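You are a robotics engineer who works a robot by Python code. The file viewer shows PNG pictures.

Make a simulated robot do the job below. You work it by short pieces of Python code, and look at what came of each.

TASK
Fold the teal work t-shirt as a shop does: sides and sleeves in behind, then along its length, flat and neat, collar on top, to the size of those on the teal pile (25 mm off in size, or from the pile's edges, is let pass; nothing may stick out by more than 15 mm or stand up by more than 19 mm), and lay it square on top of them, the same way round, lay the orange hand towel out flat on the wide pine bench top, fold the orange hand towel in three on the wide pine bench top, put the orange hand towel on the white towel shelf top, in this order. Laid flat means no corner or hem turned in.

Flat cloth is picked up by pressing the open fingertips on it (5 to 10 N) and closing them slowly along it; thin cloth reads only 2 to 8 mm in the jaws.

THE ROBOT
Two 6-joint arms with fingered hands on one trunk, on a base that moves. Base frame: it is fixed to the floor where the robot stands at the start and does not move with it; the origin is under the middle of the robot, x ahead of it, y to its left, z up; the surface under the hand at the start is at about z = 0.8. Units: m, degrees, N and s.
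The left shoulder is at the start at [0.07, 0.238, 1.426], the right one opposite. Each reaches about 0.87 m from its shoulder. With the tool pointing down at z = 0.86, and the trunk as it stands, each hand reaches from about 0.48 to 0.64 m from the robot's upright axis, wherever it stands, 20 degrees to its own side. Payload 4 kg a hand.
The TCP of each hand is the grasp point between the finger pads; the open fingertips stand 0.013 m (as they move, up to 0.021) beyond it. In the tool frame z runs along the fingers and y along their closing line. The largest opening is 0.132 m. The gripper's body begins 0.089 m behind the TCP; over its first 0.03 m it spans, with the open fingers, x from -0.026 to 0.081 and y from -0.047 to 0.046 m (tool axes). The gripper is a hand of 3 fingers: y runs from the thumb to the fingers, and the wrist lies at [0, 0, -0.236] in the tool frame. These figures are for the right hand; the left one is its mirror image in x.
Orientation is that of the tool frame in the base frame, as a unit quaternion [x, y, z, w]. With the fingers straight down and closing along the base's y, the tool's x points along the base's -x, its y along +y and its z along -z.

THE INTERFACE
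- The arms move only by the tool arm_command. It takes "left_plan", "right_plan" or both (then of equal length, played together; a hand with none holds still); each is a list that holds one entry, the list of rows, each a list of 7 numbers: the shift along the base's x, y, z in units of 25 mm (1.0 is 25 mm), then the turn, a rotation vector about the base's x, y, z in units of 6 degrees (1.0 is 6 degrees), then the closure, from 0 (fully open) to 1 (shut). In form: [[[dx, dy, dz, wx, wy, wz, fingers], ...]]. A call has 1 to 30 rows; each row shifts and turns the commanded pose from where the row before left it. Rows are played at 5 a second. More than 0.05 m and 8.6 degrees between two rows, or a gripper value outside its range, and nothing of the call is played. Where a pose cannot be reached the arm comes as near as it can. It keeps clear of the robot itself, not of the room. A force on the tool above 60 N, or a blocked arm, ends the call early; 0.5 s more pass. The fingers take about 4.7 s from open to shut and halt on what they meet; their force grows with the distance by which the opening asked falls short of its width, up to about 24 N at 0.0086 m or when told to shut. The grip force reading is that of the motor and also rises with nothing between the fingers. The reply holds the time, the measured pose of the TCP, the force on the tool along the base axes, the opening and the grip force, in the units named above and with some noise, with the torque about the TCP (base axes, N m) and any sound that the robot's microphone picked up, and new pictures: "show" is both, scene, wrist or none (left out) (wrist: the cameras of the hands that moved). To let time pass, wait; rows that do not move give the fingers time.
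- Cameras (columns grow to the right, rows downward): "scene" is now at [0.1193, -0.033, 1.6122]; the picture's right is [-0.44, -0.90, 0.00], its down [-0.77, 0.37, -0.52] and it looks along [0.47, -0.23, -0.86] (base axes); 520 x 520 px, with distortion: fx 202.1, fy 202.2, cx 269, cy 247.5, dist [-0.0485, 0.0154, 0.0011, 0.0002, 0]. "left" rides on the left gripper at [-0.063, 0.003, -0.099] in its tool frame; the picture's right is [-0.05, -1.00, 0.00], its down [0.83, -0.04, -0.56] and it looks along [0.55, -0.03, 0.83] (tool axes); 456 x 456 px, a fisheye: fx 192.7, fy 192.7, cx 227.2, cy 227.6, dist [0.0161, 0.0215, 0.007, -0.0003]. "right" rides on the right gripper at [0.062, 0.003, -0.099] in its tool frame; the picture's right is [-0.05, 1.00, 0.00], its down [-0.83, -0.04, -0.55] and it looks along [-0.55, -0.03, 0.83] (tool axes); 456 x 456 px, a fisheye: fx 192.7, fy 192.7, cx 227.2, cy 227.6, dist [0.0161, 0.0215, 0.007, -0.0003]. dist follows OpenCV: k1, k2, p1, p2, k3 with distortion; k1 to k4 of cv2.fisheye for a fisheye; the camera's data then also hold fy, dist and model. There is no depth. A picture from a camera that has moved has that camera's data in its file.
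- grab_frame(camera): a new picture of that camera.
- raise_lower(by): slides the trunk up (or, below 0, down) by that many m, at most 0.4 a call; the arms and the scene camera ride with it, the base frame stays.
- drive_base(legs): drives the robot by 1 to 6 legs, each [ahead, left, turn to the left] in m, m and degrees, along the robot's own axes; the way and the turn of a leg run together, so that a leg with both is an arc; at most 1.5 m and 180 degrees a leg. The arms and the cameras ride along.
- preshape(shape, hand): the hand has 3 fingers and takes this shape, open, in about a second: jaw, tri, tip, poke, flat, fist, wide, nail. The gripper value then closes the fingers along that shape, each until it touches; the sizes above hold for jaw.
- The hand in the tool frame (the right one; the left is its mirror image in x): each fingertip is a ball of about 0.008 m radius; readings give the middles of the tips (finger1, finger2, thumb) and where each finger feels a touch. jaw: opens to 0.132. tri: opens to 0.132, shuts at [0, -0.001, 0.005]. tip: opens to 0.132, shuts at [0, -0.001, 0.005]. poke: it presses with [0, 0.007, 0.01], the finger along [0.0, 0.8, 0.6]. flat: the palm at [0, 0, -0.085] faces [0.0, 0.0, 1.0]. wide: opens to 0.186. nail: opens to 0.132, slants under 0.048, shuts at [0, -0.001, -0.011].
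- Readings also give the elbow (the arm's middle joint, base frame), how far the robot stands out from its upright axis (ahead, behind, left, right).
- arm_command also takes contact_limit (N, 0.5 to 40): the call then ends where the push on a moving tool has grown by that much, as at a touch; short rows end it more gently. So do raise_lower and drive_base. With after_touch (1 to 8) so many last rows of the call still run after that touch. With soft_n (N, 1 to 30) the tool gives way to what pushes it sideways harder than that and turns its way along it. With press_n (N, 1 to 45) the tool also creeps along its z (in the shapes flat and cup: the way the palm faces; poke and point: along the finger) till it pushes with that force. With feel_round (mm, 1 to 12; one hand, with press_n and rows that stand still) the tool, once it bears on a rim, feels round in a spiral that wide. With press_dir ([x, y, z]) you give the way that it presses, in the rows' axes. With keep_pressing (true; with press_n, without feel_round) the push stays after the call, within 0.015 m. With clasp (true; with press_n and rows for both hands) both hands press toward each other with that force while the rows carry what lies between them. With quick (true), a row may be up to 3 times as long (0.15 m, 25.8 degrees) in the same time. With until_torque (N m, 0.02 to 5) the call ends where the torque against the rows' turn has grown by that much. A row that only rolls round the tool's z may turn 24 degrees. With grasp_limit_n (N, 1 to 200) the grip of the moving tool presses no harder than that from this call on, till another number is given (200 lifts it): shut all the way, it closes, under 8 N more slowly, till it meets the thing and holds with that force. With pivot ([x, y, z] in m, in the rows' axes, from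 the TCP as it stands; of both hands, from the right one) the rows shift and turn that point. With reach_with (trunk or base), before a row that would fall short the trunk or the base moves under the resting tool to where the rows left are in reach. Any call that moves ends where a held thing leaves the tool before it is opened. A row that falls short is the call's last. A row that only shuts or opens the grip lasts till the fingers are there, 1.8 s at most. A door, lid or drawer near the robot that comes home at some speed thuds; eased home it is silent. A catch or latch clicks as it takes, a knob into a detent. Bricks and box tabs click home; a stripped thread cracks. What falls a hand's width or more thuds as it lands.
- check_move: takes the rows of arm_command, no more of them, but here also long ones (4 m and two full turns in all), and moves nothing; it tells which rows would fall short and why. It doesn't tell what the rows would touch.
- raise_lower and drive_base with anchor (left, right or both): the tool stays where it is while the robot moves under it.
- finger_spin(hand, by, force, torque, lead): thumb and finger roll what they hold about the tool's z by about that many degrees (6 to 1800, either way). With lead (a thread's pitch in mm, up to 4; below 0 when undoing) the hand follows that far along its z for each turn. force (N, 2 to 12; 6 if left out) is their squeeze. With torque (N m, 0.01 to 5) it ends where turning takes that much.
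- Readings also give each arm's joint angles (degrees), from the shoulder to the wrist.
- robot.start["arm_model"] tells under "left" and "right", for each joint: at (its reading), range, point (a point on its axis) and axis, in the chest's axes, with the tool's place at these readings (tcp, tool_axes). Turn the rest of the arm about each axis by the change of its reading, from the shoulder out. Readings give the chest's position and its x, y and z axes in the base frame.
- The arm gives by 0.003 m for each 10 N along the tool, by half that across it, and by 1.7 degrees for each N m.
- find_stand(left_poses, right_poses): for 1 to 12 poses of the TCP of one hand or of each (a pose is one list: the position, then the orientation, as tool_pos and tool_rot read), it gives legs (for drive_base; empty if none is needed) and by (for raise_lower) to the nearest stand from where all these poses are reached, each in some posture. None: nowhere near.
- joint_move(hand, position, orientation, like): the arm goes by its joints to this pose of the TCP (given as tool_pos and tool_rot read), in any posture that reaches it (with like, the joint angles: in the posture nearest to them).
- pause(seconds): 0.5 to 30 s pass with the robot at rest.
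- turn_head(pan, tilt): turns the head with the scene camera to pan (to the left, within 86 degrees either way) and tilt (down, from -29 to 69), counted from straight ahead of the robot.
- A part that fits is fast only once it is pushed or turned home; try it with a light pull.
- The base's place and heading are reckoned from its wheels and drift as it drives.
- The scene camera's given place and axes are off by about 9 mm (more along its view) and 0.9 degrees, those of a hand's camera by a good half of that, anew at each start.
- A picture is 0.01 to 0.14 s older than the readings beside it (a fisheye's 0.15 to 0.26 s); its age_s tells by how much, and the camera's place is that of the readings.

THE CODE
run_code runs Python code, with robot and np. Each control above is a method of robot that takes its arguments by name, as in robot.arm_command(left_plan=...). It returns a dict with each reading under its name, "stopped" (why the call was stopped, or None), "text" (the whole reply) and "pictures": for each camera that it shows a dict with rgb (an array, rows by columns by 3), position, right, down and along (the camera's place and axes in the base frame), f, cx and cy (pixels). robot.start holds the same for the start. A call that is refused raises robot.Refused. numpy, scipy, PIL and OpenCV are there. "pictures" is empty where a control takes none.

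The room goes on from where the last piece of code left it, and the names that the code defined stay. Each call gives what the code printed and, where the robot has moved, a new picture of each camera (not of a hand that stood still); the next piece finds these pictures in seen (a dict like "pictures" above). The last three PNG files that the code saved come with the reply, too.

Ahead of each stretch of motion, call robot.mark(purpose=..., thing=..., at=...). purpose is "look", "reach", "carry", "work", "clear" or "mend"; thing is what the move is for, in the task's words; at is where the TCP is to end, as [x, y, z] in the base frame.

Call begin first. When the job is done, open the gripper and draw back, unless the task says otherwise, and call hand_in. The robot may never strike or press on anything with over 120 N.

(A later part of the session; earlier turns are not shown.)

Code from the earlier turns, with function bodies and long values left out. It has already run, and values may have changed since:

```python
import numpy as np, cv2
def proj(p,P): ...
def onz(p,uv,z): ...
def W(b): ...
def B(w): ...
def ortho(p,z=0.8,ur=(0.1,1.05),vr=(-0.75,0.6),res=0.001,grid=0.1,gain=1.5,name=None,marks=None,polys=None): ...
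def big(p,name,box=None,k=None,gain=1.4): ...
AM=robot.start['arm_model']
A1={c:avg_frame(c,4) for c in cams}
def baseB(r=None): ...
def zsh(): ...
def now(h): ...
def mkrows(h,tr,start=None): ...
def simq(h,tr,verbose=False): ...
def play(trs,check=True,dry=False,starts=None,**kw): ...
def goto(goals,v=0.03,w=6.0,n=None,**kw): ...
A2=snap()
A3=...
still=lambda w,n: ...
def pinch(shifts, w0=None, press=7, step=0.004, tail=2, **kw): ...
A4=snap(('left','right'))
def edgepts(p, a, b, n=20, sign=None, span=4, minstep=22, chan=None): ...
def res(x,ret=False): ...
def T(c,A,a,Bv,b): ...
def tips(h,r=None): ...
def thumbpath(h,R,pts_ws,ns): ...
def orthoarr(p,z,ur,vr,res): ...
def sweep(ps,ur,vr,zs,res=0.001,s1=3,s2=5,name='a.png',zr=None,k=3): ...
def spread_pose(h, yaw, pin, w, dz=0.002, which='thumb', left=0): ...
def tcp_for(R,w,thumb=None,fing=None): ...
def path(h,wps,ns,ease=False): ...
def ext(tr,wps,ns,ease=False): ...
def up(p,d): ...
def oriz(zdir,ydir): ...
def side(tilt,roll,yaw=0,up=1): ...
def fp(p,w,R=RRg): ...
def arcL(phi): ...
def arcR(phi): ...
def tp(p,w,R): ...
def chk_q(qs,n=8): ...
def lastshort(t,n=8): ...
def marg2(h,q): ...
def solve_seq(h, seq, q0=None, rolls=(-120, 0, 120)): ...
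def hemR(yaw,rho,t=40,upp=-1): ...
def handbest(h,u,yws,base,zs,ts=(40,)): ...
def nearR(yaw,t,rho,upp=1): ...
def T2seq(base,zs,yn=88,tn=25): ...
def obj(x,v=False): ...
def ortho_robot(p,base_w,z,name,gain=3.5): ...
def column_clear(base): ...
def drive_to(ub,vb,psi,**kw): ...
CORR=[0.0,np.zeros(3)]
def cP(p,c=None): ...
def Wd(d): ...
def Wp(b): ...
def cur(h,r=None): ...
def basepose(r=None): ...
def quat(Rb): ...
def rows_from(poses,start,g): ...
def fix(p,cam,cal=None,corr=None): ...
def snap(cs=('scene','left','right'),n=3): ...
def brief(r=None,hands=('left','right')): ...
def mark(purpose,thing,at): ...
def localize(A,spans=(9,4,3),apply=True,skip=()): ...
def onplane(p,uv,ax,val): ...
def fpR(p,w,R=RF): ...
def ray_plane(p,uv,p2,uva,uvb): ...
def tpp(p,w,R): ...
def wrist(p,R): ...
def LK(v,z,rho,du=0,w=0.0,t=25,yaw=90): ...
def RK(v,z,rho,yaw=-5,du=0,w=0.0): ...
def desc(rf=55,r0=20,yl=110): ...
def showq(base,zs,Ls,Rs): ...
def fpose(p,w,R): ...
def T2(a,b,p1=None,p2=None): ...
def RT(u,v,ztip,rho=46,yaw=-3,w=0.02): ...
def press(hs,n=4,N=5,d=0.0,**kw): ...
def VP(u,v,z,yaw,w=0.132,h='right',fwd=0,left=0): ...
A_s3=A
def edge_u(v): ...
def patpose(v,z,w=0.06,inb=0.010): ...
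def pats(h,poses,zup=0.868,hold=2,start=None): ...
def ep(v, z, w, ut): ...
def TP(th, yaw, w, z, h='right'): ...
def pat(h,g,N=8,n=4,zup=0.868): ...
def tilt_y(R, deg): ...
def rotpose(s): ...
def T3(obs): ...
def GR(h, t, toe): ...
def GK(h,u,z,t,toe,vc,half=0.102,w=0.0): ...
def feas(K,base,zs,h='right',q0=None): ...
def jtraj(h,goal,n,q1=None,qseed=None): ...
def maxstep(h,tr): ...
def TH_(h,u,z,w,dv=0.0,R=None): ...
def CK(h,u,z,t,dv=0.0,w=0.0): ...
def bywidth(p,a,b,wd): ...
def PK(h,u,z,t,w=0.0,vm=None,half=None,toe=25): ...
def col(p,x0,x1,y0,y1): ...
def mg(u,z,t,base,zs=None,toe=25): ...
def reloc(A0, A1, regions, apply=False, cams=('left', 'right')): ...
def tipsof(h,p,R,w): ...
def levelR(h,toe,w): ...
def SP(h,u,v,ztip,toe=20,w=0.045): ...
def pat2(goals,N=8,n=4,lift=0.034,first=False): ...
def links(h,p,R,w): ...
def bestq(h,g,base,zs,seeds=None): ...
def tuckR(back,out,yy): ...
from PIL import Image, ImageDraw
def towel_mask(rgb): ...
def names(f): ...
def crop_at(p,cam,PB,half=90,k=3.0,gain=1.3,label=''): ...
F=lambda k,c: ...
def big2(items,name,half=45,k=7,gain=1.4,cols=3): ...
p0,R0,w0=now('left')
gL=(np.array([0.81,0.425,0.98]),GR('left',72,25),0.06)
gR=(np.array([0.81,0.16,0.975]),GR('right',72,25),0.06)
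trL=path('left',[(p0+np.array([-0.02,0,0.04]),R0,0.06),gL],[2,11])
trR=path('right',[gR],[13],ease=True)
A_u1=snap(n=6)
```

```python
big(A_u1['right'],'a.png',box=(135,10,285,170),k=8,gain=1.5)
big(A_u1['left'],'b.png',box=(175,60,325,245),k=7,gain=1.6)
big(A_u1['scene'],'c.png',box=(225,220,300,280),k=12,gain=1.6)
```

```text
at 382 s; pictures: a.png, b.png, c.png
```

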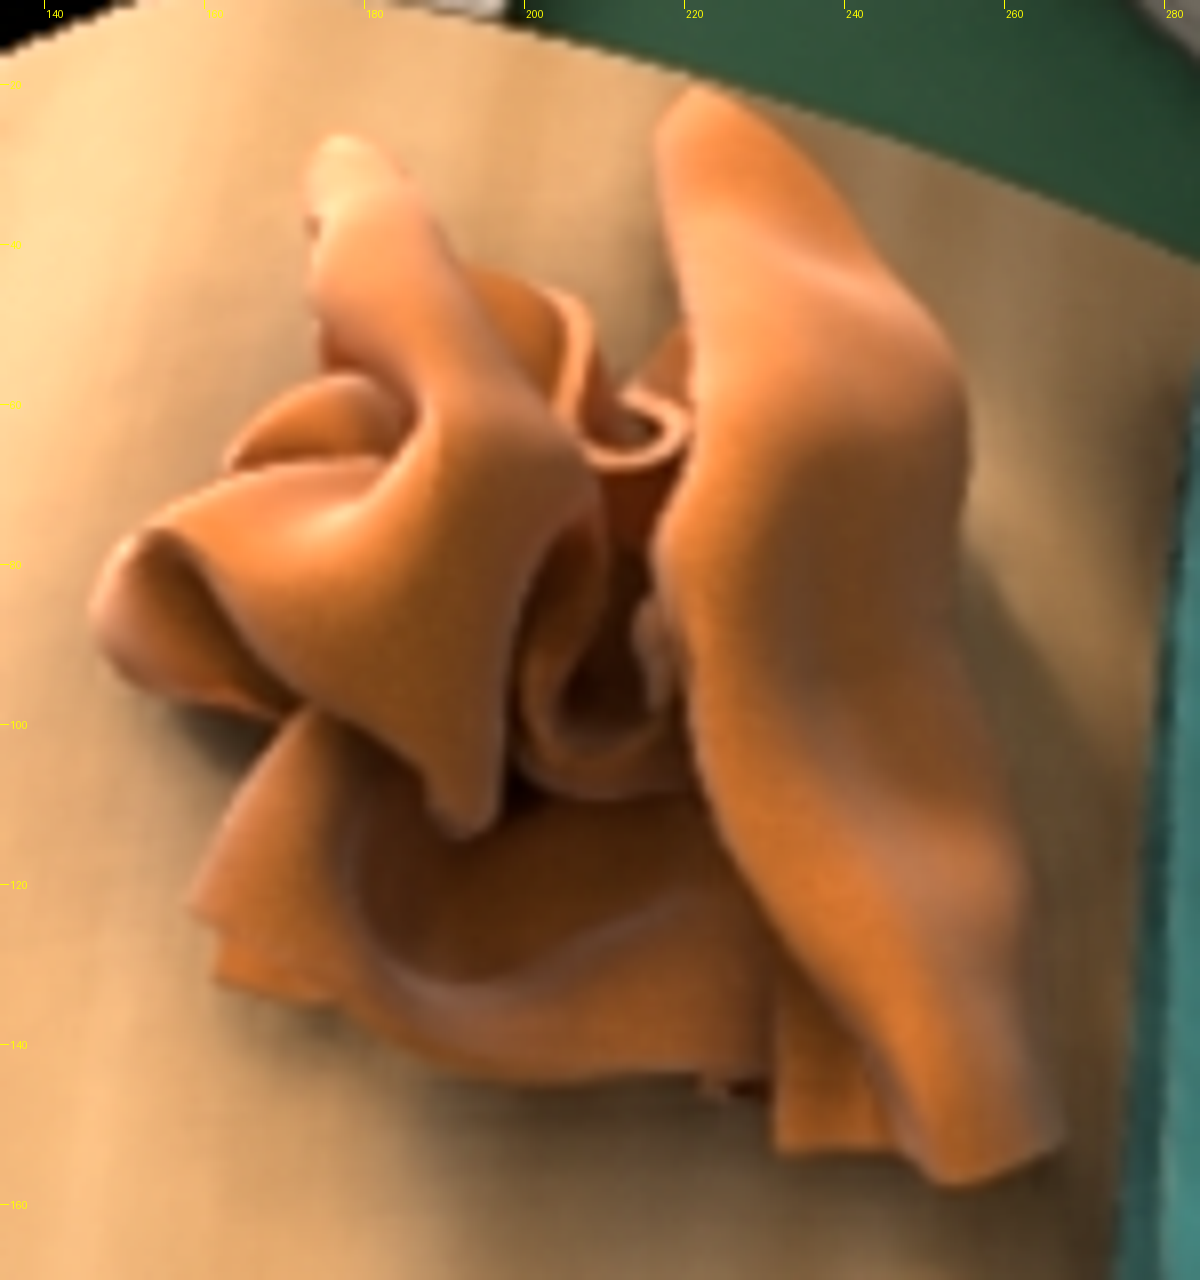

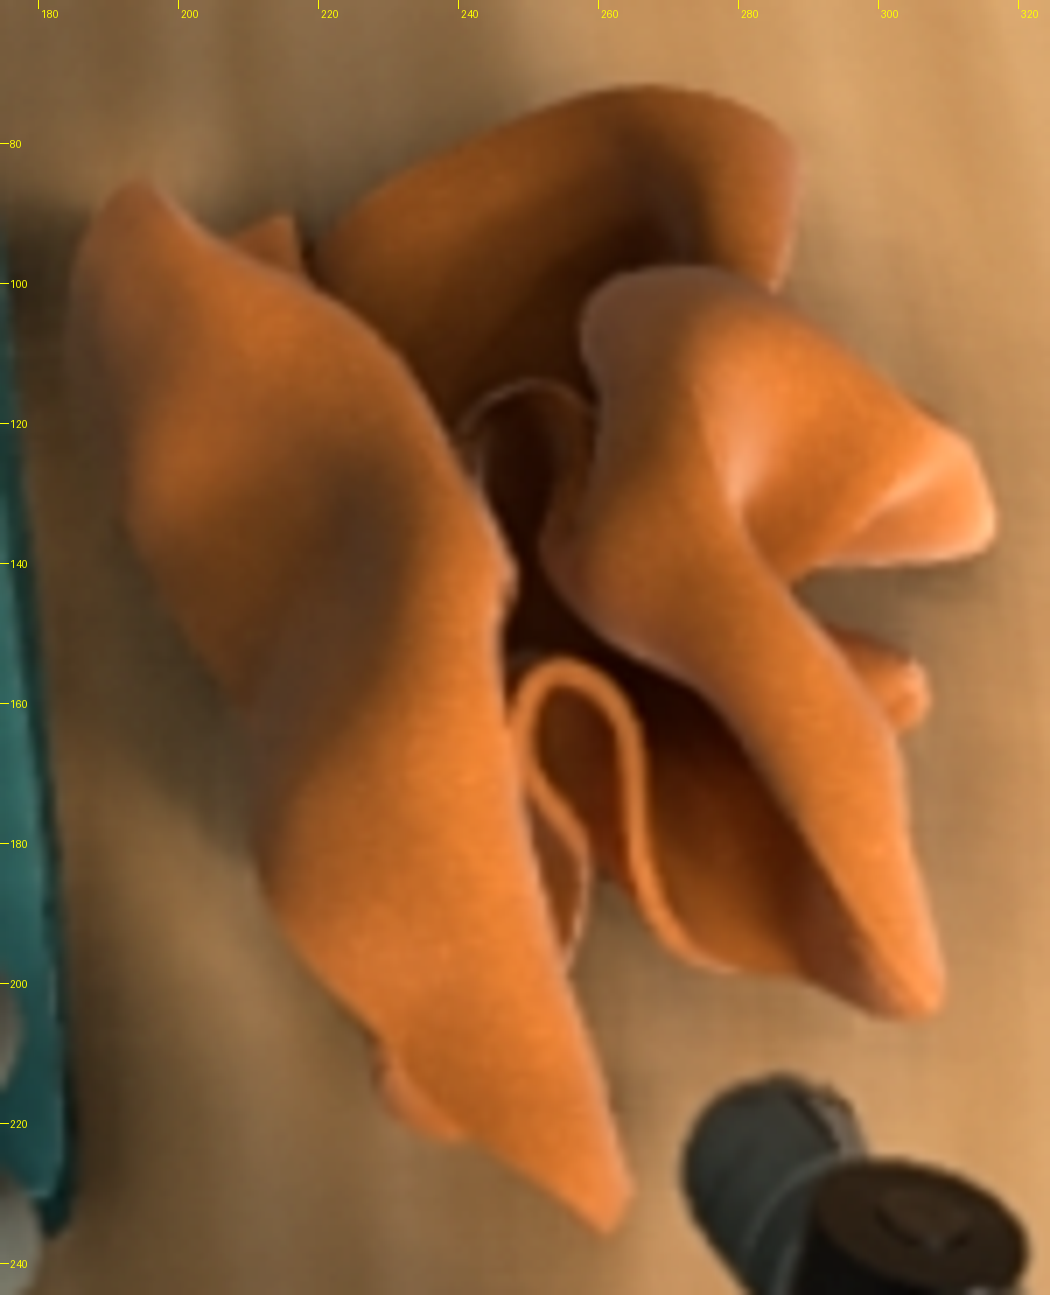

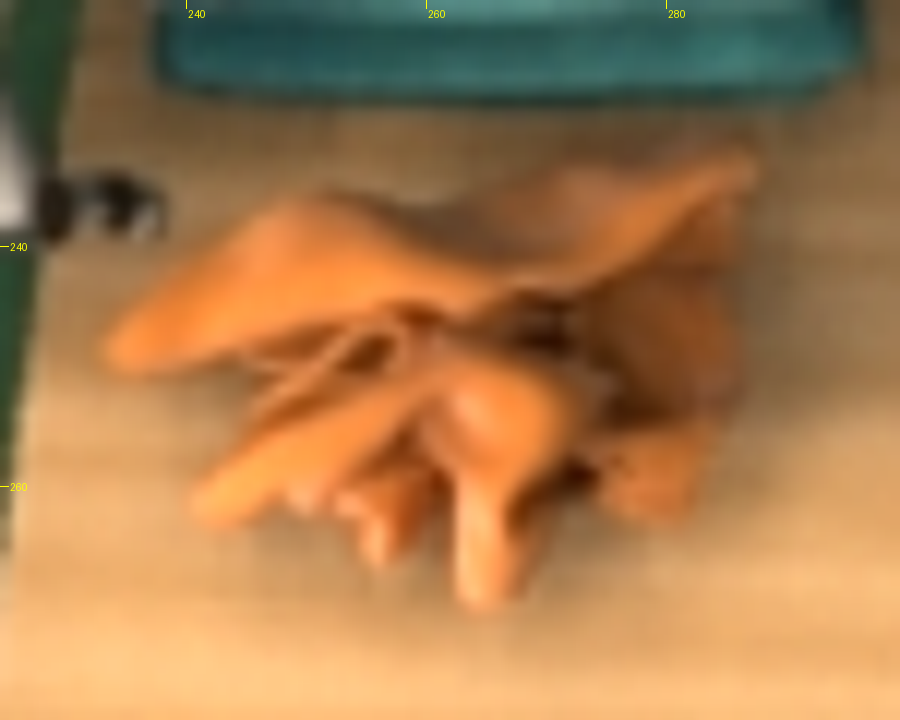

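```python
R1=fix(A_u1['right'],'right'); L1=fix(A_u1['left'],'left'); S1=fix(A_u1['scene'],'scene')
print(np.round(B(R1['position']),3),np.round(B(L1['position']),3))
print('corner',T3([(R1,(231.0,153.0)),(L1,(215.5,89.8))]))
print('corner old',T3([(F('A_s3','right'),(233.5,221.3)),(F('A2','left'),(357.3,190.3)),(F('A_p4','right'),(53,190.5)),(F('A_p3','right'),(116.3,188.3))]))
print('corner all',T3([(R1,(231.0,153.0)),(L1,(215.5,89.8)),(F('A_s3','right'),(233.5,221.3)),(F('A2','left'),(357.3,190.3))]))
print('roll end',T3([(R1,(253,157)),(L1,(194,84.5))]))
print('near right',T3([(R1,(158,122)),(L1,(287,80))]))
H=sweep([R1,L1],(0.33,0.58),(0.16,0.46),np.arange(0.796,0.90,0.002),name='a.png',s1=3,s2=5)
big2([(A_u1,'right',(0.49,0.21,0.82)),(A2,'left',(0.49,0.21,0.82)),(A_s3,'right',(0.49,0.21,0.82)),(A1,'left',(0.49,0.21,0.82)),(A3,'left',(0.49,0.21,0.82)),(A4,'left',(0.49,0.21,0.82))],'b.png',half=40,k=6,gain=1.8)
for k in ['A1','A3','A4']: print(k,np.round(B(F(k,'left')['position']),3))
```

```text
[0.402 0.14  1.085] [0.404 0.371 1.086]
corner (array([0.4933, 0.1999, 0.8085]), array([0.4, 0.4]))
corner old (array([0.4902, 0.1984, 0.8182]), array([0.9, 0.9, 0.6, 1.2]))
corner all (array([0.4927, 0.1999, 0.8135]), array([1.7, 2.5, 1.7, 2.8]))
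roll end (array([0.5182, 0.1943, 0.834 ]), array([0.3, 0.3]))
near right (array([0.3836, 0.2238, 0.8341]), array([0.6, 0.6]))
A1 [0.359 0.028 1.493]
A3 [ 0.214 -0.052  0.964]
A4 [ 0.217 -0.065  0.913]
at 382 s; pictures: a.png, b.png
```

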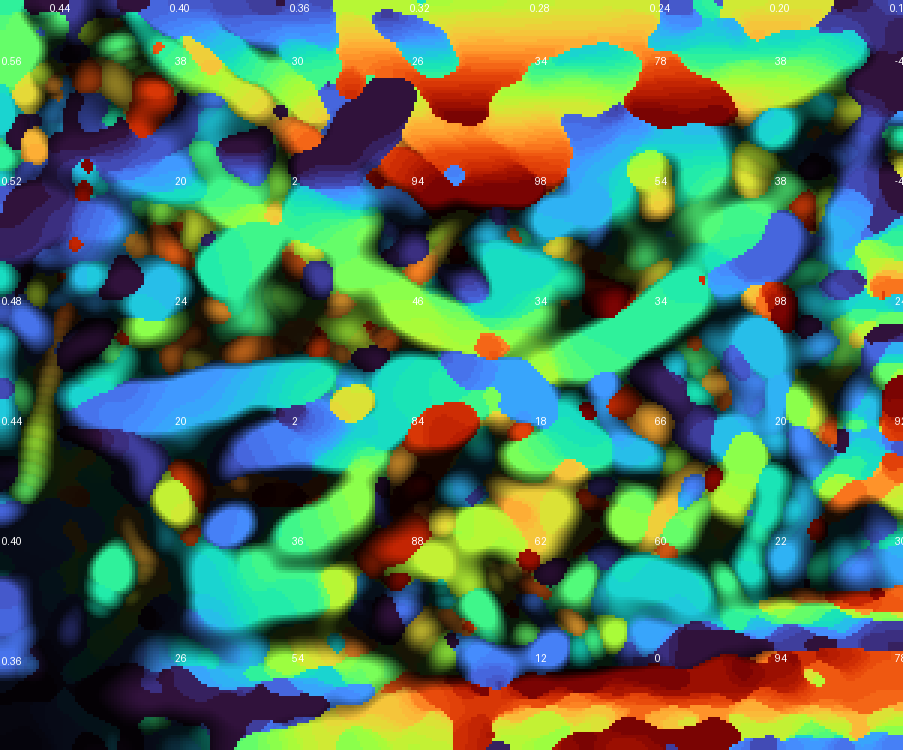

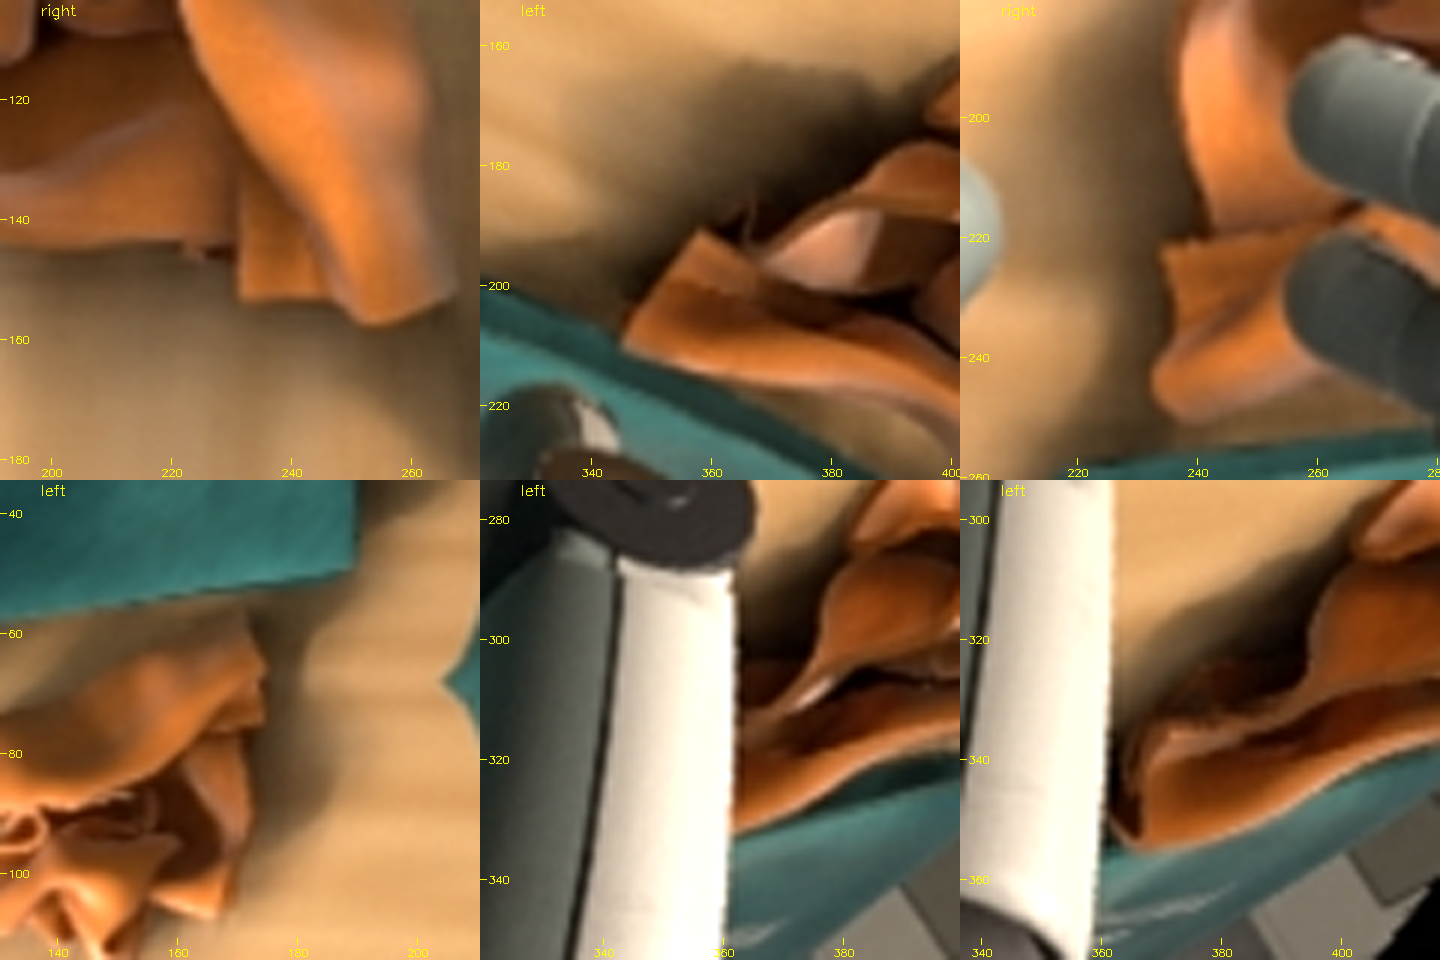

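```python
for uv in [(267,152),(263,120),(246,150),(243,140),(232,125),(222,100)]:
    print(uv,[np.round(B(onz(R1,uv,z))[0][:2],3).tolist() for z in (0.805,0.82,0.835)])
print('near side of ridge',T3([(R1,(232,126)),(L1,(222,102))]))
for k in ('left','right'): print(k,[ (j['range']) for j in AM[k]['joints']] if 'joints' in AM[k] else AM[k].keys())
b=baseB()
for zs in (1.36,1.32,1.29,1.26):
    for t,toe in ((72,25),(72,40),(62,40),(65,30)):
        g=(np.array([0.52,0.213,0.828]),GR('right',t,toe),0.03)
        print(zs,t,toe,bestq('right',g,b,zs))
b2=(-0.35,-0.04,0)
for zs in (1.29,1.36):
  for d in (0.45,0.5,0.55):
    for z,t,toe in ((1.30,70,50),(1.25,75,50),(1.25,90,60),(1.2,80,45),(1.25,60,45)):
        g=(np.array([b2[0]+d,b2[1]-0.04,z]),GR('right',t,toe),0.0)
        gl=(np.array([b2[0]+d,b2[1]+0.03,z-0.28]),GR('left',90,85),0.0)
        print(zs,d,z,t,toe,bestq('right',g,b2,zs),bestq('left',gl,b2,zs))
```

```text
(267, 152) [[0.556, 0.214], [0.547, 0.21], [0.539, 0.206]]
(263, 120) [[0.543, 0.268], [0.536, 0.261], [0.528, 0.254]]
(246, 150) [[0.518, 0.21], [0.512, 0.206], [0.506, 0.202]]
(243, 140) [[0.511, 0.225], [0.506, 0.22], [0.5, 0.216]]
(232, 125) [[0.491, 0.246], [0.486, 0.24], [0.481, 0.234]]
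(222, 100) [[0.471, 0.285], [0.467, 0.277], [0.463, 0.269]]
near side of ridge (array([0.4817, 0.2353, 0.8284]), array([1.9, 1.9]))
left dict_keys(['at', 'range', 'point', 'axis', 'slides', 'tcp', 'tool_axes'])
right dict_keys(['at', 'range', 'point', 'axis', 'slides', 'tcp', 'tool_axes'])
1.36 72 25 (17, [43.0, -9.0, 0.0, 31.0, 18.0, -58.0, -15.0])
1.36 72 40 (-25, [47.0, -4.0, 0.0, 21.0, 39.0, -60.0, -34.0])
1.36 62 40 (14, [42.0, -4.0, 0.0, 28.0, 43.0, -54.0, -42.0])
1.36 65 30 (18, [37.0, -7.0, 0.0, 40.0, 25.0, -56.0, -24.0])
1.32 72 25 (13, [39.0, -9.0, 0.0, 46.0, 16.0, -68.0, -11.0])
1.32 72 40 (14, [47.0, -4.0, 0.0, 28.0, 38.0, -66.0, -31.0])
1.32 62 40 (26, [36.0, -4.0, 0.0, 45.0, 37.0, -63.0, -33.0])
1.32 65 30 (14, [34.0, -8.0, 0.0, 52.0, 22.0, -64.0, -19.0])
1.29 72 25 (11, [38.0, -10.0, 0.0, 53.0, 15.0, -74.0, -9.0])
1.29 72 40 (26, [43.0, -4.0, 0.0, 40.0, 35.0, -73.0, -25.0])
1.29 62 40 (24, [34.0, -5.0, 0.0, 53.0, 35.0, -69.0, -29.0])
1.29 65 30 (12, [33.0, -9.0, 0.0, 59.0, 21.0, -70.0, -17.0])
1.26 72 25 (9, [37.0, -10.0, 0.0, 59.0, 14.0, -79.0, -8.0])
1.26 72 40 (29, [42.0, -5.0, 0.0, 48.0, 34.0, -78.0, -21.0])
1.26 62 40 (23, [34.0, -5.0, 0.0, 60.0, 34.0, -73.0, -26.0])
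1.26 65 30 (11, [33.0, -9.0, 0.0, 64.0, 20.0, -75.0, -15.0])
1.29 0.45 1.3 70 50 (-122, [60.0, -4.0, 0.0, 115.0, 71.0, -115.0, 46.0]) (5, [21.0, 2.0, 0.0, 87.0, 86.0, -110.0, -3.0])
1.29 0.45 1.25 75 50 (-120, [52.0, -5.0, 0.0, 116.0, 69.0, -115.0, 44.0]) (6, [19.0, 2.0, 0.0, 79.0, 83.0, -109.0, -12.0])
1.29 0.45 1.25 90 60 (-71, [50.0, -0.0, 0.0, 106.0, 84.0, -115.0, 50.0]) (6, [19.0, 2.0, 0.0, 79.0, 83.0, -109.0, -12.0])
1.29 0.45 1.2 80 45 (-146, [46.0, -7.0, 0.0, 117.0, 62.0, -115.0, 41.0]) (7, [20.0, 2.0, 0.0, 70.0, 80.0, -108.0, -22.0])
1.29 0.45 1.25 60 45 (-145, [50.0, -10.0, 0.0, 128.0, 54.0, -115.0, 31.0]) (6, [19.0, 2.0, 0.0, 79.0, 83.0, -109.0, -12.0])
1.29 0.5 1.3 70 50 (-101, [62.0, -4.0, 0.0, 104.0, 64.0, -115.0, 35.0]) (5, [30.0, 2.0, 0.0, 72.0, 84.0, -110.0, -8.0])
1.29 0.5 1.25 75 50 (-99, [55.0, -4.0, 0.0, 105.0, 63.0, -115.0, 34.0]) (7, [30.0, 2.0, 0.0, 64.0, 81.0, -108.0, -17.0])
1.29 0.5 1.25 90 60 (-64, [55.0, -0.0, 0.0, 94.0, 79.0, -115.0, 40.0]) (7, [30.0, 2.0, 0.0, 64.0, 81.0, -108.0, -17.0])
1.29 0.5 1.2 80 45 (-119, [50.0, -7.0, 0.0, 105.0, 56.0, -115.0, 32.0]) (9, [31.0, 1.0, 0.0, 52.0, 77.0, -106.0, -28.0])
1.29 0.5 1.25 60 45 (-108, [51.0, -9.0, 0.0, 117.0, 47.0, -115.0, 22.0]) (7, [30.0, 2.0, 0.0, 64.0, 81.0, -108.0, -17.0])
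1.29 0.55 1.3 70 50 (-74, [65.0, -4.0, 0.0, 92.0, 58.0, -115.0, 26.0]) (6, [41.0, 1.0, 0.0, 53.0, 81.0, -109.0, -16.0])
1.29 0.55 1.25 75 50 (-72, [59.0, -4.0, 0.0, 93.0, 58.0, -115.0, 25.0]) (8, [43.0, 1.0, 0.0, 42.0, 78.0, -107.0, -27.0])
1.29 0.55 1.25 90 60 (-52, [61.0, -0.0, 0.0, 79.0, 73.0, -115.0, 31.0]) (8, [43.0, 1.0, 0.0, 42.0, 78.0, -107.0, -27.0])
1.29 0.55 1.2 80 45 (-86, [55.0, -6.0, 0.0, 93.0, 51.0, -115.0, 24.0]) (-3, [54.0, 1.0, 0.0, 11.0, 72.0, -102.0, -46.0])
1.29 0.55 1.25 60 45 (-69, [54.0, -8.0, 0.0, 106.0, 44.0, -115.0, 15.0]) (8, [43.0, 1.0, 0.0, 42.0, 78.0, -107.0, -27.0])
1.36 0.45 1.3 70 50 (-114, [47.0, -6.0, 0.0, 121.0, 64.0, -115.0, 36.0]) (7, [19.0, 2.0, 0.0, 76.0, 82.0, -108.0, -16.0])
1.36 0.45 1.25 75 50 (-107, [39.0, -6.0, 0.0, 120.0, 61.0, -115.0, 32.0]) (8, [20.0, 2.0, 0.0, 65.0, 78.0, -107.0, -26.0])
1.36 0.45 1.25 90 60 (-64, [39.0, -1.0, 0.0, 108.0, 78.0, -115.0, 40.0]) (8, [20.0, 2.0, 0.0, 65.0, 78.0, -107.0, -26.0])
1.36 0.45 1.2 80 45 (-126, [34.0, -9.0, 0.0, 119.0, 52.0, -115.0, 28.0]) (11, [23.0, 1.0, 0.0, 51.0, 75.0, -104.0, -37.0])
1.36 0.45 1.25 60 45 (-123, [35.0, -13.0, 0.0, 132.0, 42.0, -115.0, 16.0]) (8, [20.0, 2.0, 0.0, 65.0, 78.0, -107.0, -26.0])
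1.36 0.5 1.3 70 50 (-89, [50.0, -5.0, 0.0, 110.0, 58.0, -115.0, 27.0]) (7, [30.0, 2.0, 0.0, 60.0, 79.0, -108.0, -21.0])
1.36 0.5 1.25 75 50 (-82, [44.0, -5.0, 0.0, 109.0, 57.0, -115.0, 25.0]) (10, [32.0, 1.0, 0.0, 46.0, 76.0, -105.0, -32.0])
1.36 0.5 1.25 90 60 (-55, [45.0, -1.0, 0.0, 96.0, 74.0, -115.0, 32.0]) (10, [32.0, 1.0, 0.0, 46.0, 76.0, -105.0, -32.0])
1.36 0.5 1.2 80 45 (-95, [39.0, -8.0, 0.0, 108.0, 48.0, -115.0, 22.0]) (4, [43.0, 1.0, 0.0, 18.0, 72.0, -100.0, -50.0])
1.36 0.5 1.25 60 45 (-81, [39.0, -11.0, 0.0, 120.0, 40.0, -115.0, 11.0]) (10, [32.0, 1.0, 0.0, 46.0, 76.0, -105.0, -32.0])
1.36 0.55 1.3 70 50 (-60, [54.0, -5.0, 0.0, 98.0, 54.0, -115.0, 20.0]) (9, [45.0, 1.0, 0.0, 35.0, 76.0, -106.0, -32.0])
1.36 0.55 1.25 75 50 (-54, [49.0, -5.0, 0.0, 96.0, 53.0, -115.0, 18.0]) (-20, [56.0, 1.0, 0.0, 3.0, 71.0, -99.0, -51.0])
1.36 0.55 1.25 90 60 (-40, [52.0, -1.0, 0.0, 82.0, 70.0, -115.0, 24.0]) (-20, [56.0, 1.0, 0.0, 3.0, 71.0, -99.0, -51.0])
1.36 0.55 1.2 80 45 (-61, [45.0, -7.0, 0.0, 95.0, 46.0, -115.0, 16.0]) (-48, [53.0, 1.0, 0.0, 2.0, 70.0, -97.0, -56.0])
1.36 0.55 1.25 60 45 (-41, [43.0, -9.0, 0.0, 109.0, 39.0, -115.0, 7.0]) (-20, [56.0, 1.0, 0.0, 3.0, 71.0, -99.0, -51.0])
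at 382 s; pictures: none, as the robot has not moved
```

```python
Rg=GR('right',66,30); print(np.round(Rg,2))
Pg=np.array([0.519,0.212,0.826])
gpre=(Pg-0.05*Rg[:,2],Rg,0.040)
print(np.round(links('right',Pg,Rg,0.04),3))
mark('reach','orange hand towel',Pg)
r=play({'right':path('right',[gpre],[7],ease=True)})
brief()
A_u2=snap(n=4)
R2=fix(A_u2['right'],'right'); L2=fix(A_u2['left'],'left')
big(A_u2['right'],'a.png',box=(130,60,330,260),k=6,gain=1.7)
big(A_u2['left'],'b.png',box=(150,20,300,170),k=6,gain=1.7)
```

```text
[[-0.35  0.88  0.32]
 [ 0.87  0.17  0.47]
 [ 0.36  0.44 -0.82]]
Traceback (most recent call last):
  File "code166", line 4, in <module>
    print(np.round(links('right',Pg,Rg,0.04),3))
          ~~~~~~~~^^^^^^^^^^^^^^^^^^^^^^^^^^^^^
ValueError: setting an array element with a sequence. The requested array has an inhomogeneous shape after 2 dimensions. The detected shape was (2, 14) + inhomogeneous part.
at 382 s; pictures: none, as the robot has not moved
```

```python
Lp,Lr=links('right',Pg,Rg,0.04)
print(np.round(np.c_[Lp,Lr],3))
mark('reach','orange hand towel',Pg)
r=play({'right':path('right',[gpre],[7],ease=True)})
brief()
A_u2=snap(n=4)
R2=fix(A_u2['right'],'right'); L2=fix(A_u2['left'],'left')
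big(A_u2['right'],'a.png',box=(130,60,330,260),k=6,gain=1.7)
big(A_u2['left'],'b.png',box=(150,20,300,170),k=6,gain=1.7)
```

```text
[[0.495 0.209 0.81  0.008]
 [0.478 0.198 0.82  0.012]
 [0.459 0.184 0.836 0.012]
 [0.458 0.161 0.889 0.014]
 [0.541 0.23  0.839 0.008]
 [0.548 0.223 0.859 0.012]
 [0.544 0.212 0.884 0.012]
 [0.513 0.185 0.918 0.014]
 [0.549 0.209 0.83  0.008]
 [0.556 0.203 0.851 0.012]
 [0.553 0.191 0.876 0.012]
 [0.521 0.164 0.909 0.014]
 [0.463 0.226 0.933 0.02 ]
 [0.444 0.101 1.02  0.06 ]]
right rows 7 ik err 0.0 margin 17 end q [ 30.  -6.   0.  59.  24. -69. -19.]
t 384.1 stopped None base [-0.14   0.262  0.151] chest z 1.3605
  left B [0.4409 0.3894 0.9798] F [-0.   0.6 -0.3] w 0.0598 gf 0.1 q [23.4, -3.1, 0.0, 92.7, 20.6, -99.4, -5.7]
  right B [0.501  0.1883 0.8683] F [ 0.7 -1.4 -0.6] w 0.0403 gf 0.0 q [28.6, -5.9, 0.0, 61.2, 23.5, -69.7, -18.9]
at 384 s; pictures: scene, right, a.png, b.png
```

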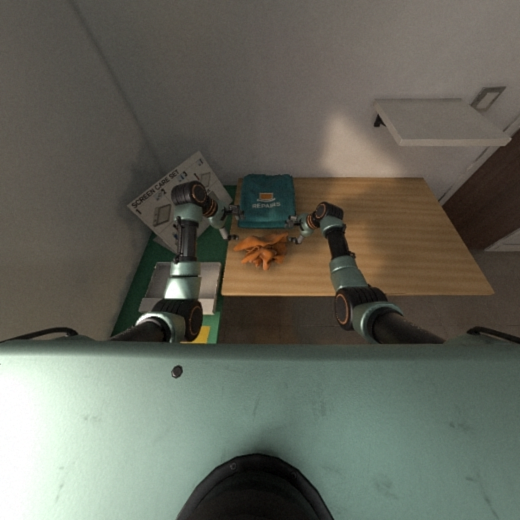

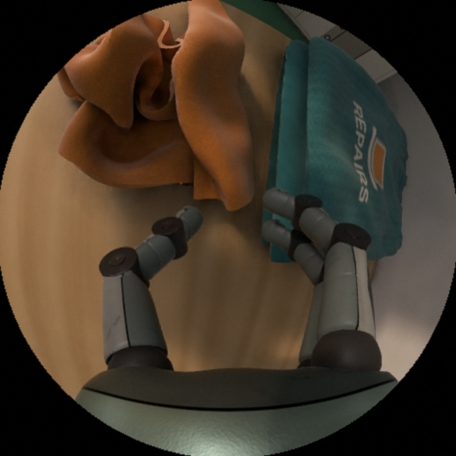

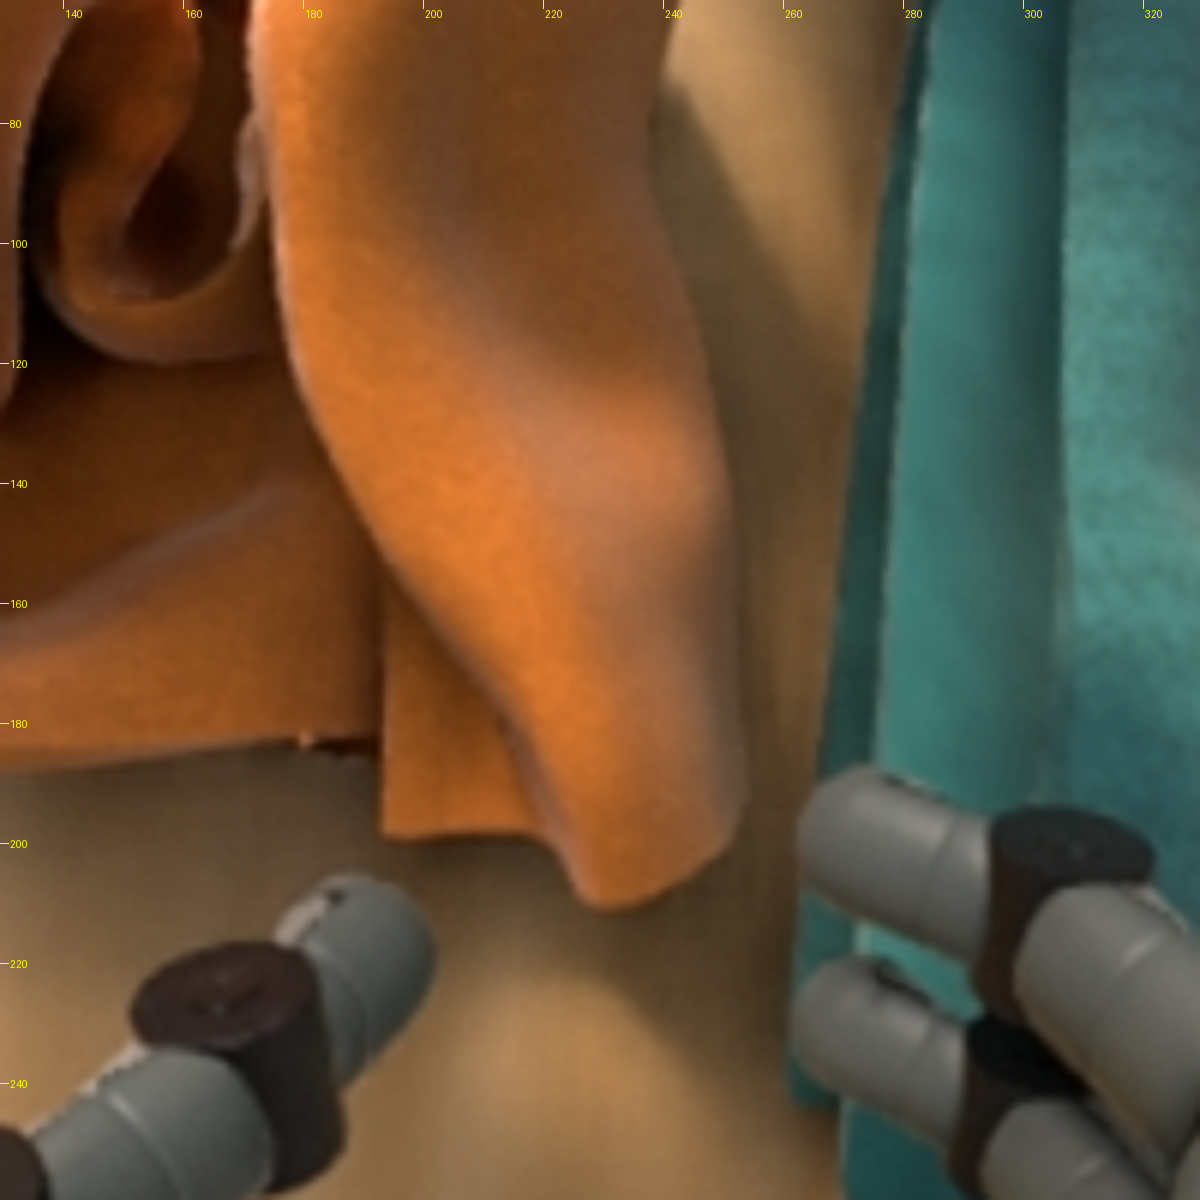

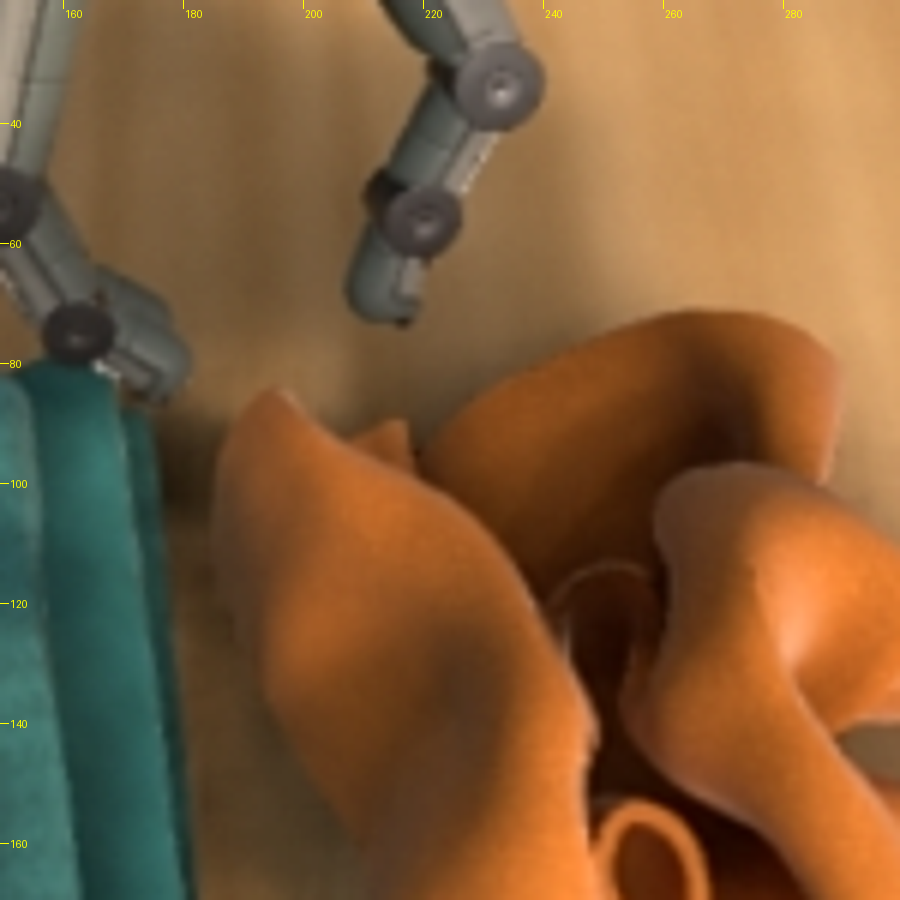

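```python
print('corner',T3([(R1,(231.0,153.0)),(R2,(192.7,198.5))]),T3([(R2,(192.7,198.5)),(L2,(216.2,89.3))]))
print('ridge end',T3([(R1,(254,157.2)),(R2,(230.5,210.3))]),T3([(R2,(230.5,210.3)),(L2,(194.5,83.8))]))
print('far end',T3([(R1,(267,151.5)),(R2,(251.5,199))]))
print('junction',T3([(R1,(246.5,153)),(R2,(219.5,198.5))]))
print(np.round(tips('right'),4))
for T_ in tips('right'): print(np.round(proj(L2,W(T_)),1),np.round(proj(R2,W(T_)),1))
```

```text
corner (array([0.4894, 0.1979, 0.8181]), array([0.4, 0.4])) (array([0.4913, 0.1983, 0.8086]), array([0.2, 0.2]))
ridge end (array([0.5151, 0.1925, 0.8411]), array([0.9, 0.9])) (array([0.5167, 0.1924, 0.8348]), array([0.4, 0.4]))
far end (array([0.5352, 0.2048, 0.8385]), array([1.8, 1.8]))
junction (array([0.5121, 0.2011, 0.8215]), array([0.4, 0.4]))
[[0.5228 0.2057 0.8815]
 [0.5316 0.1859 0.8717]
 [0.4768 0.1858 0.8526]]
[174.9  78.6] [274.6 195.4]
[172.7  72.7] [271.4 226.1]
[213.5  66.4] [185.7 215.1]
at 384 s; pictures: none, as the robot has not moved
```

```python
Rg2=GR('right',71,26)
g1=(np.array([0.514,0.206,0.850]),GR('right',69,28),0.040)
g2=(np.array([0.521,0.211,0.827]),Rg2,0.038)
g3=(np.array([0.514,0.212,0.820]),Rg2,0.008)
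g4=(np.array([0.514,0.212,0.820]),Rg2,0.0)
for g in (g1,g2,g3): print(np.round(tipsof('right',*g),3).tolist())
tr=path('right',[g1,g2,g3,g4,g4],[2,2,6,2,2])
r=play({'right':tr},grasp_limit_n=12)
brief(); print(r['text'][-600:])
A_u3=snap(n=3)
big(A_u3['right'],'a.png',box=(130,100,330,300),k=5,gain=1.7)
big(A_u3['left'],'b.png',box=(150,20,300,170),k=6,gain=1.7)
```

```text
[[0.537, 0.224, 0.86], [0.545, 0.202, 0.852], [0.489, 0.203, 0.835]]
[[0.544, 0.228, 0.836], [0.551, 0.207, 0.828], [0.496, 0.209, 0.814]]
[[0.523, 0.227, 0.824], [0.53, 0.205, 0.815], [0.503, 0.212, 0.812]]
right rows 14 ik err 0.0001 margin 15 end q [ 41.  -8.   0.  33.  20. -57. -17.]
t 387.6 stopped None base [-0.14   0.262  0.151] chest z 1.3606
  left B [0.4406 0.3894 0.9799] F [-0.   0.9 -0.6] w 0.0598 gf 0.1 q [23.4, -3.1, 0.0, 92.7, 20.6, -99.4, -5.7]
  right B [0.5135 0.2117 0.8204] F [ 1.1 -2.   1.5] w 0.0115 gf 11.6 q [39.1, -8.6, 0.0, 36.4, 19.2, -58.5, -16.1]
width: 0.0115
right_gripper_force: 11.6
right_shape: jaw
right_fingertips: [[0.0124, 0.0124, 0.0034], [-0.0118, 0.0117, 0.0037], [0.0002, -0.0088, 0.0017]]
right_joint angles: [39.1, -8.6, 0.0, 36.4, 19.2, -58.5, -16.1]
right_elbow: [0.19, -0.003, 1.134]
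right joints allow a turn about the tool's z of: [180.0, -150.0]
trunk travel left (down, up): [-0.806, 0.134]
robot x, y, heading: [0.01, 0.2939, -25.6]
stands out: [0.7, 0.27, 0.3, 0.3]
chest position: [0.011, 0.2932, 1.3606]
chest axes: [[0.902, -0.4318, -0.0028], [0.4318, 0.902, -0.0001], [0.0026, -0.0011, 1.0]]
head pan, tilt: [0.0, 58.0]
at 388 s; pictures: scene, right, a.png, b.png
```

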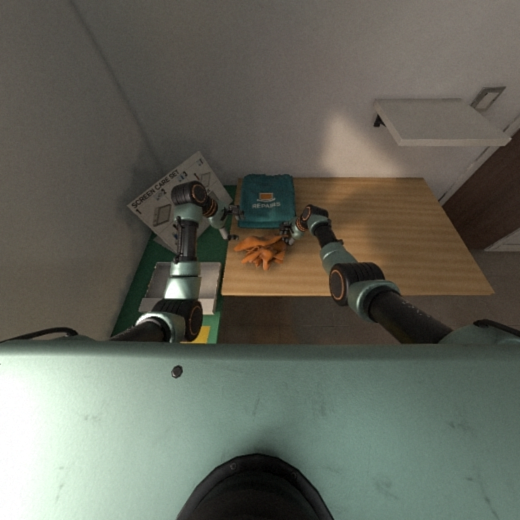

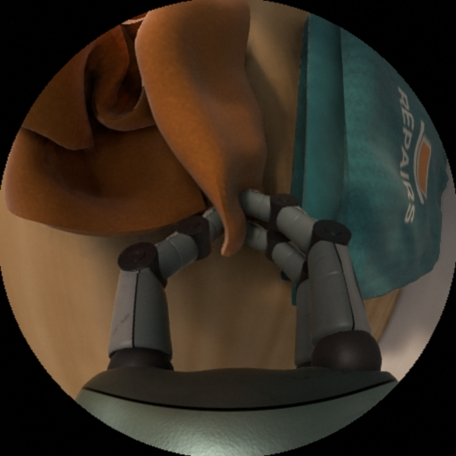

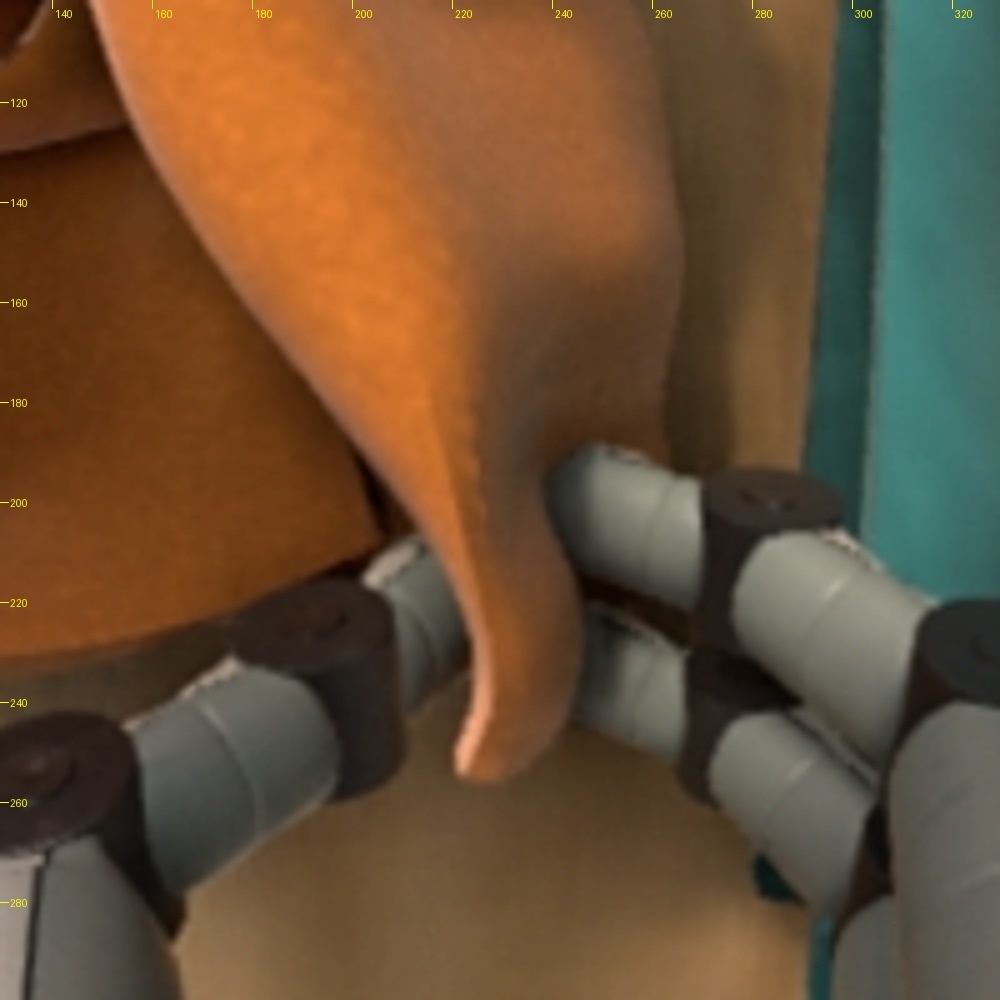

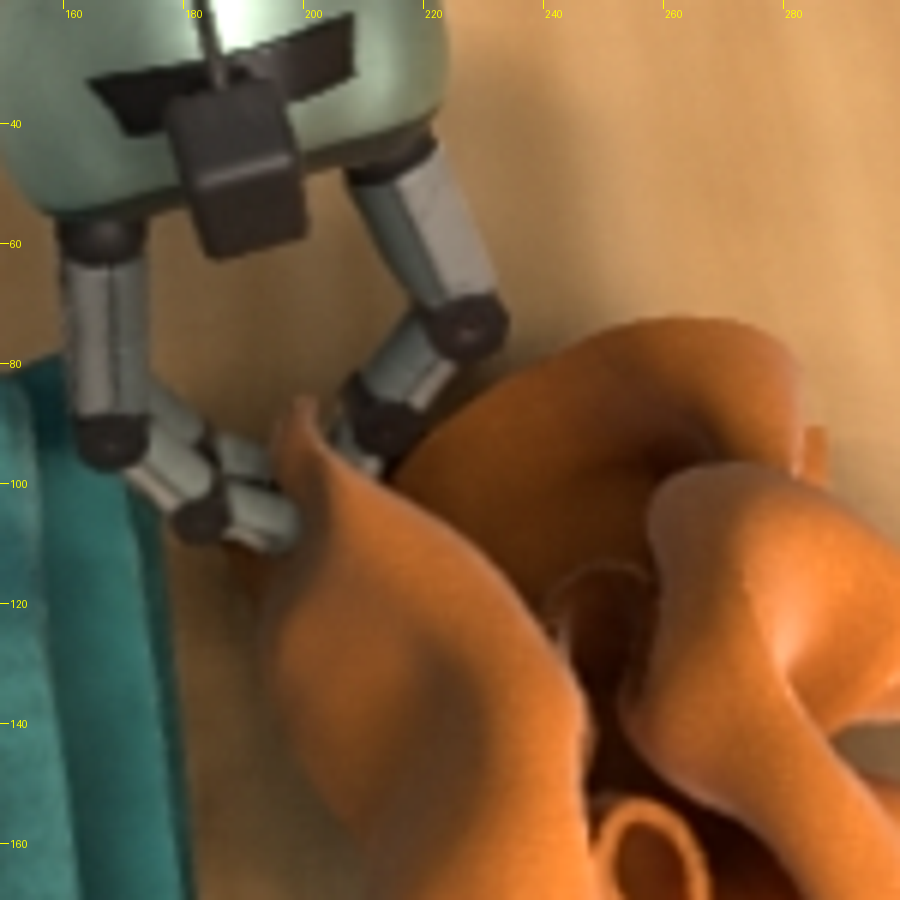

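```python
b=baseB()
for d in (0.54,0.58,0.62):
    for t,toe in ((20,35),(30,35),(40,35),(30,45)):
        print(d,t,toe,bestq('right',(np.array([b[0]+d,b[1]-0.07,1.31]),GR('right',t,toe),0),b,1.36))
gH=(np.array([b[0]+0.58,b[1]-0.08,1.31]),GR('right',28,38),0.0)
w1=(np.array([0.495,0.205,0.88]),GR('right',68,28),0.0)
w2=(np.array([0.44,0.185,1.04]),GR('right',54,32),0.0)
trR=path('right',[w1,w2,gH],[3,6,10])
gLv=(np.array([b[0]+0.56,b[1]+0.17,1.04]),GR('left',62,58),0.06)
trL=path('left',[gLv],[19],ease=True)
print(bestq('left',gLv,b,1.36))
play({'right':trR,'left':trL},dry=True)
```

```text
0.54 20 35 (-25, [28.0, -20.0, 0.0, 136.0, 17.0, -102.0, -22.0])
0.54 30 35 (-12, [35.0, -17.0, 0.0, 132.0, 18.0, -112.0, -13.0])
0.54 40 35 (-44, [42.0, -14.0, 0.0, 126.0, 22.0, -115.0, -3.0])
0.54 30 45 (8, [37.0, -3.0, 0.0, 127.0, 40.0, -107.0, -6.0])
0.58 20 35 (-8, [31.0, -15.0, 0.0, 128.0, 20.0, -97.0, -20.0])
0.58 30 35 (2, [38.0, -13.0, 0.0, 124.0, 21.0, -106.0, -11.0])
0.58 40 35 (1, [45.0, -11.0, 0.0, 118.0, 24.0, -114.0, -3.0])
0.58 30 45 (12, [40.0, -3.0, 0.0, 119.0, 40.0, -103.0, -9.0])
0.62 20 35 (4, [35.0, -12.0, 0.0, 119.0, 22.0, -91.0, -19.0])
0.62 30 35 (12, [42.0, -10.0, 0.0, 115.0, 23.0, -101.0, -12.0])
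0.62 40 35 (6, [48.0, -9.0, 0.0, 109.0, 25.0, -109.0, -5.0])
0.62 30 45 (17, [43.0, -2.0, 0.0, 110.0, 40.0, -98.0, -12.0])
(20, [25.0, 18.0, 0.0, 85.0, 71.0, -95.0, -24.0])
right rows 19 ik err 0.0001 margin 12 end q [  37.   -6.    0.  124.   30. -103.  -10.]
left rows 19 ik err 0.0002 margin 16 end q [ 24.  18.   0.  85.  71. -95. -24.]
at 388 s; pictures: scene
```

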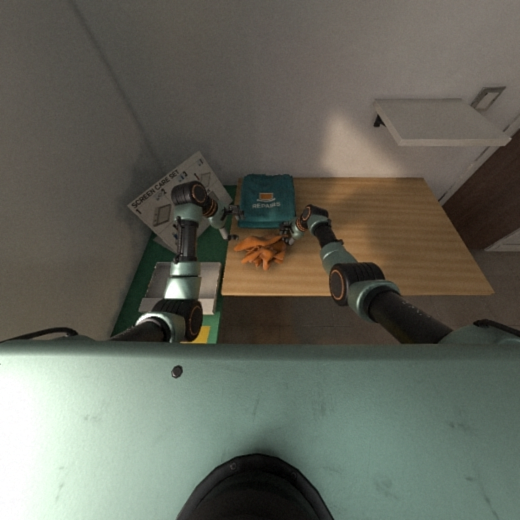

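```python
mark('carry','orange hand towel',gH[0])
r=play({'right':trR,'left':trL})
brief()
A_u4=snap(n=2)
big(A_u4['scene'],'a.png',box=(180,60,380,340),k=4,gain=1.6)
big(A_u4['left'],'b.png',k=2,gain=1.6)
big(A_u4['right'],'c.png',k=2,gain=1.6)
```

```text
right rows 19 ik err 0.0001 margin 12 end q [  37.   -6.    0.  124.   30. -103.  -10.]
left rows 19 ik err 0.0002 margin 16 end q [ 24.  18.   0.  85.  71. -95. -24.]
t 392.0 stopped None base [-0.14   0.262  0.151] chest z 1.3605
  left B [0.42   0.4326 1.04  ] F [ 0.2  1.6 -0.4] w 0.0598 gf 0.1 q [24.2, 18.8, 0.0, 86.2, 71.9, -95.2, -24.0]
  right B [0.4409 0.1827 1.3107] F [ 0.7 -1.7 -1.3] w 0.0074 gf 11.8 q [37.6, -6.7, 0.0, 124.0, 29.9, -103.5, -9.8]
at 395 s; pictures: scene, right, left, a.png, b.png, c.png
```

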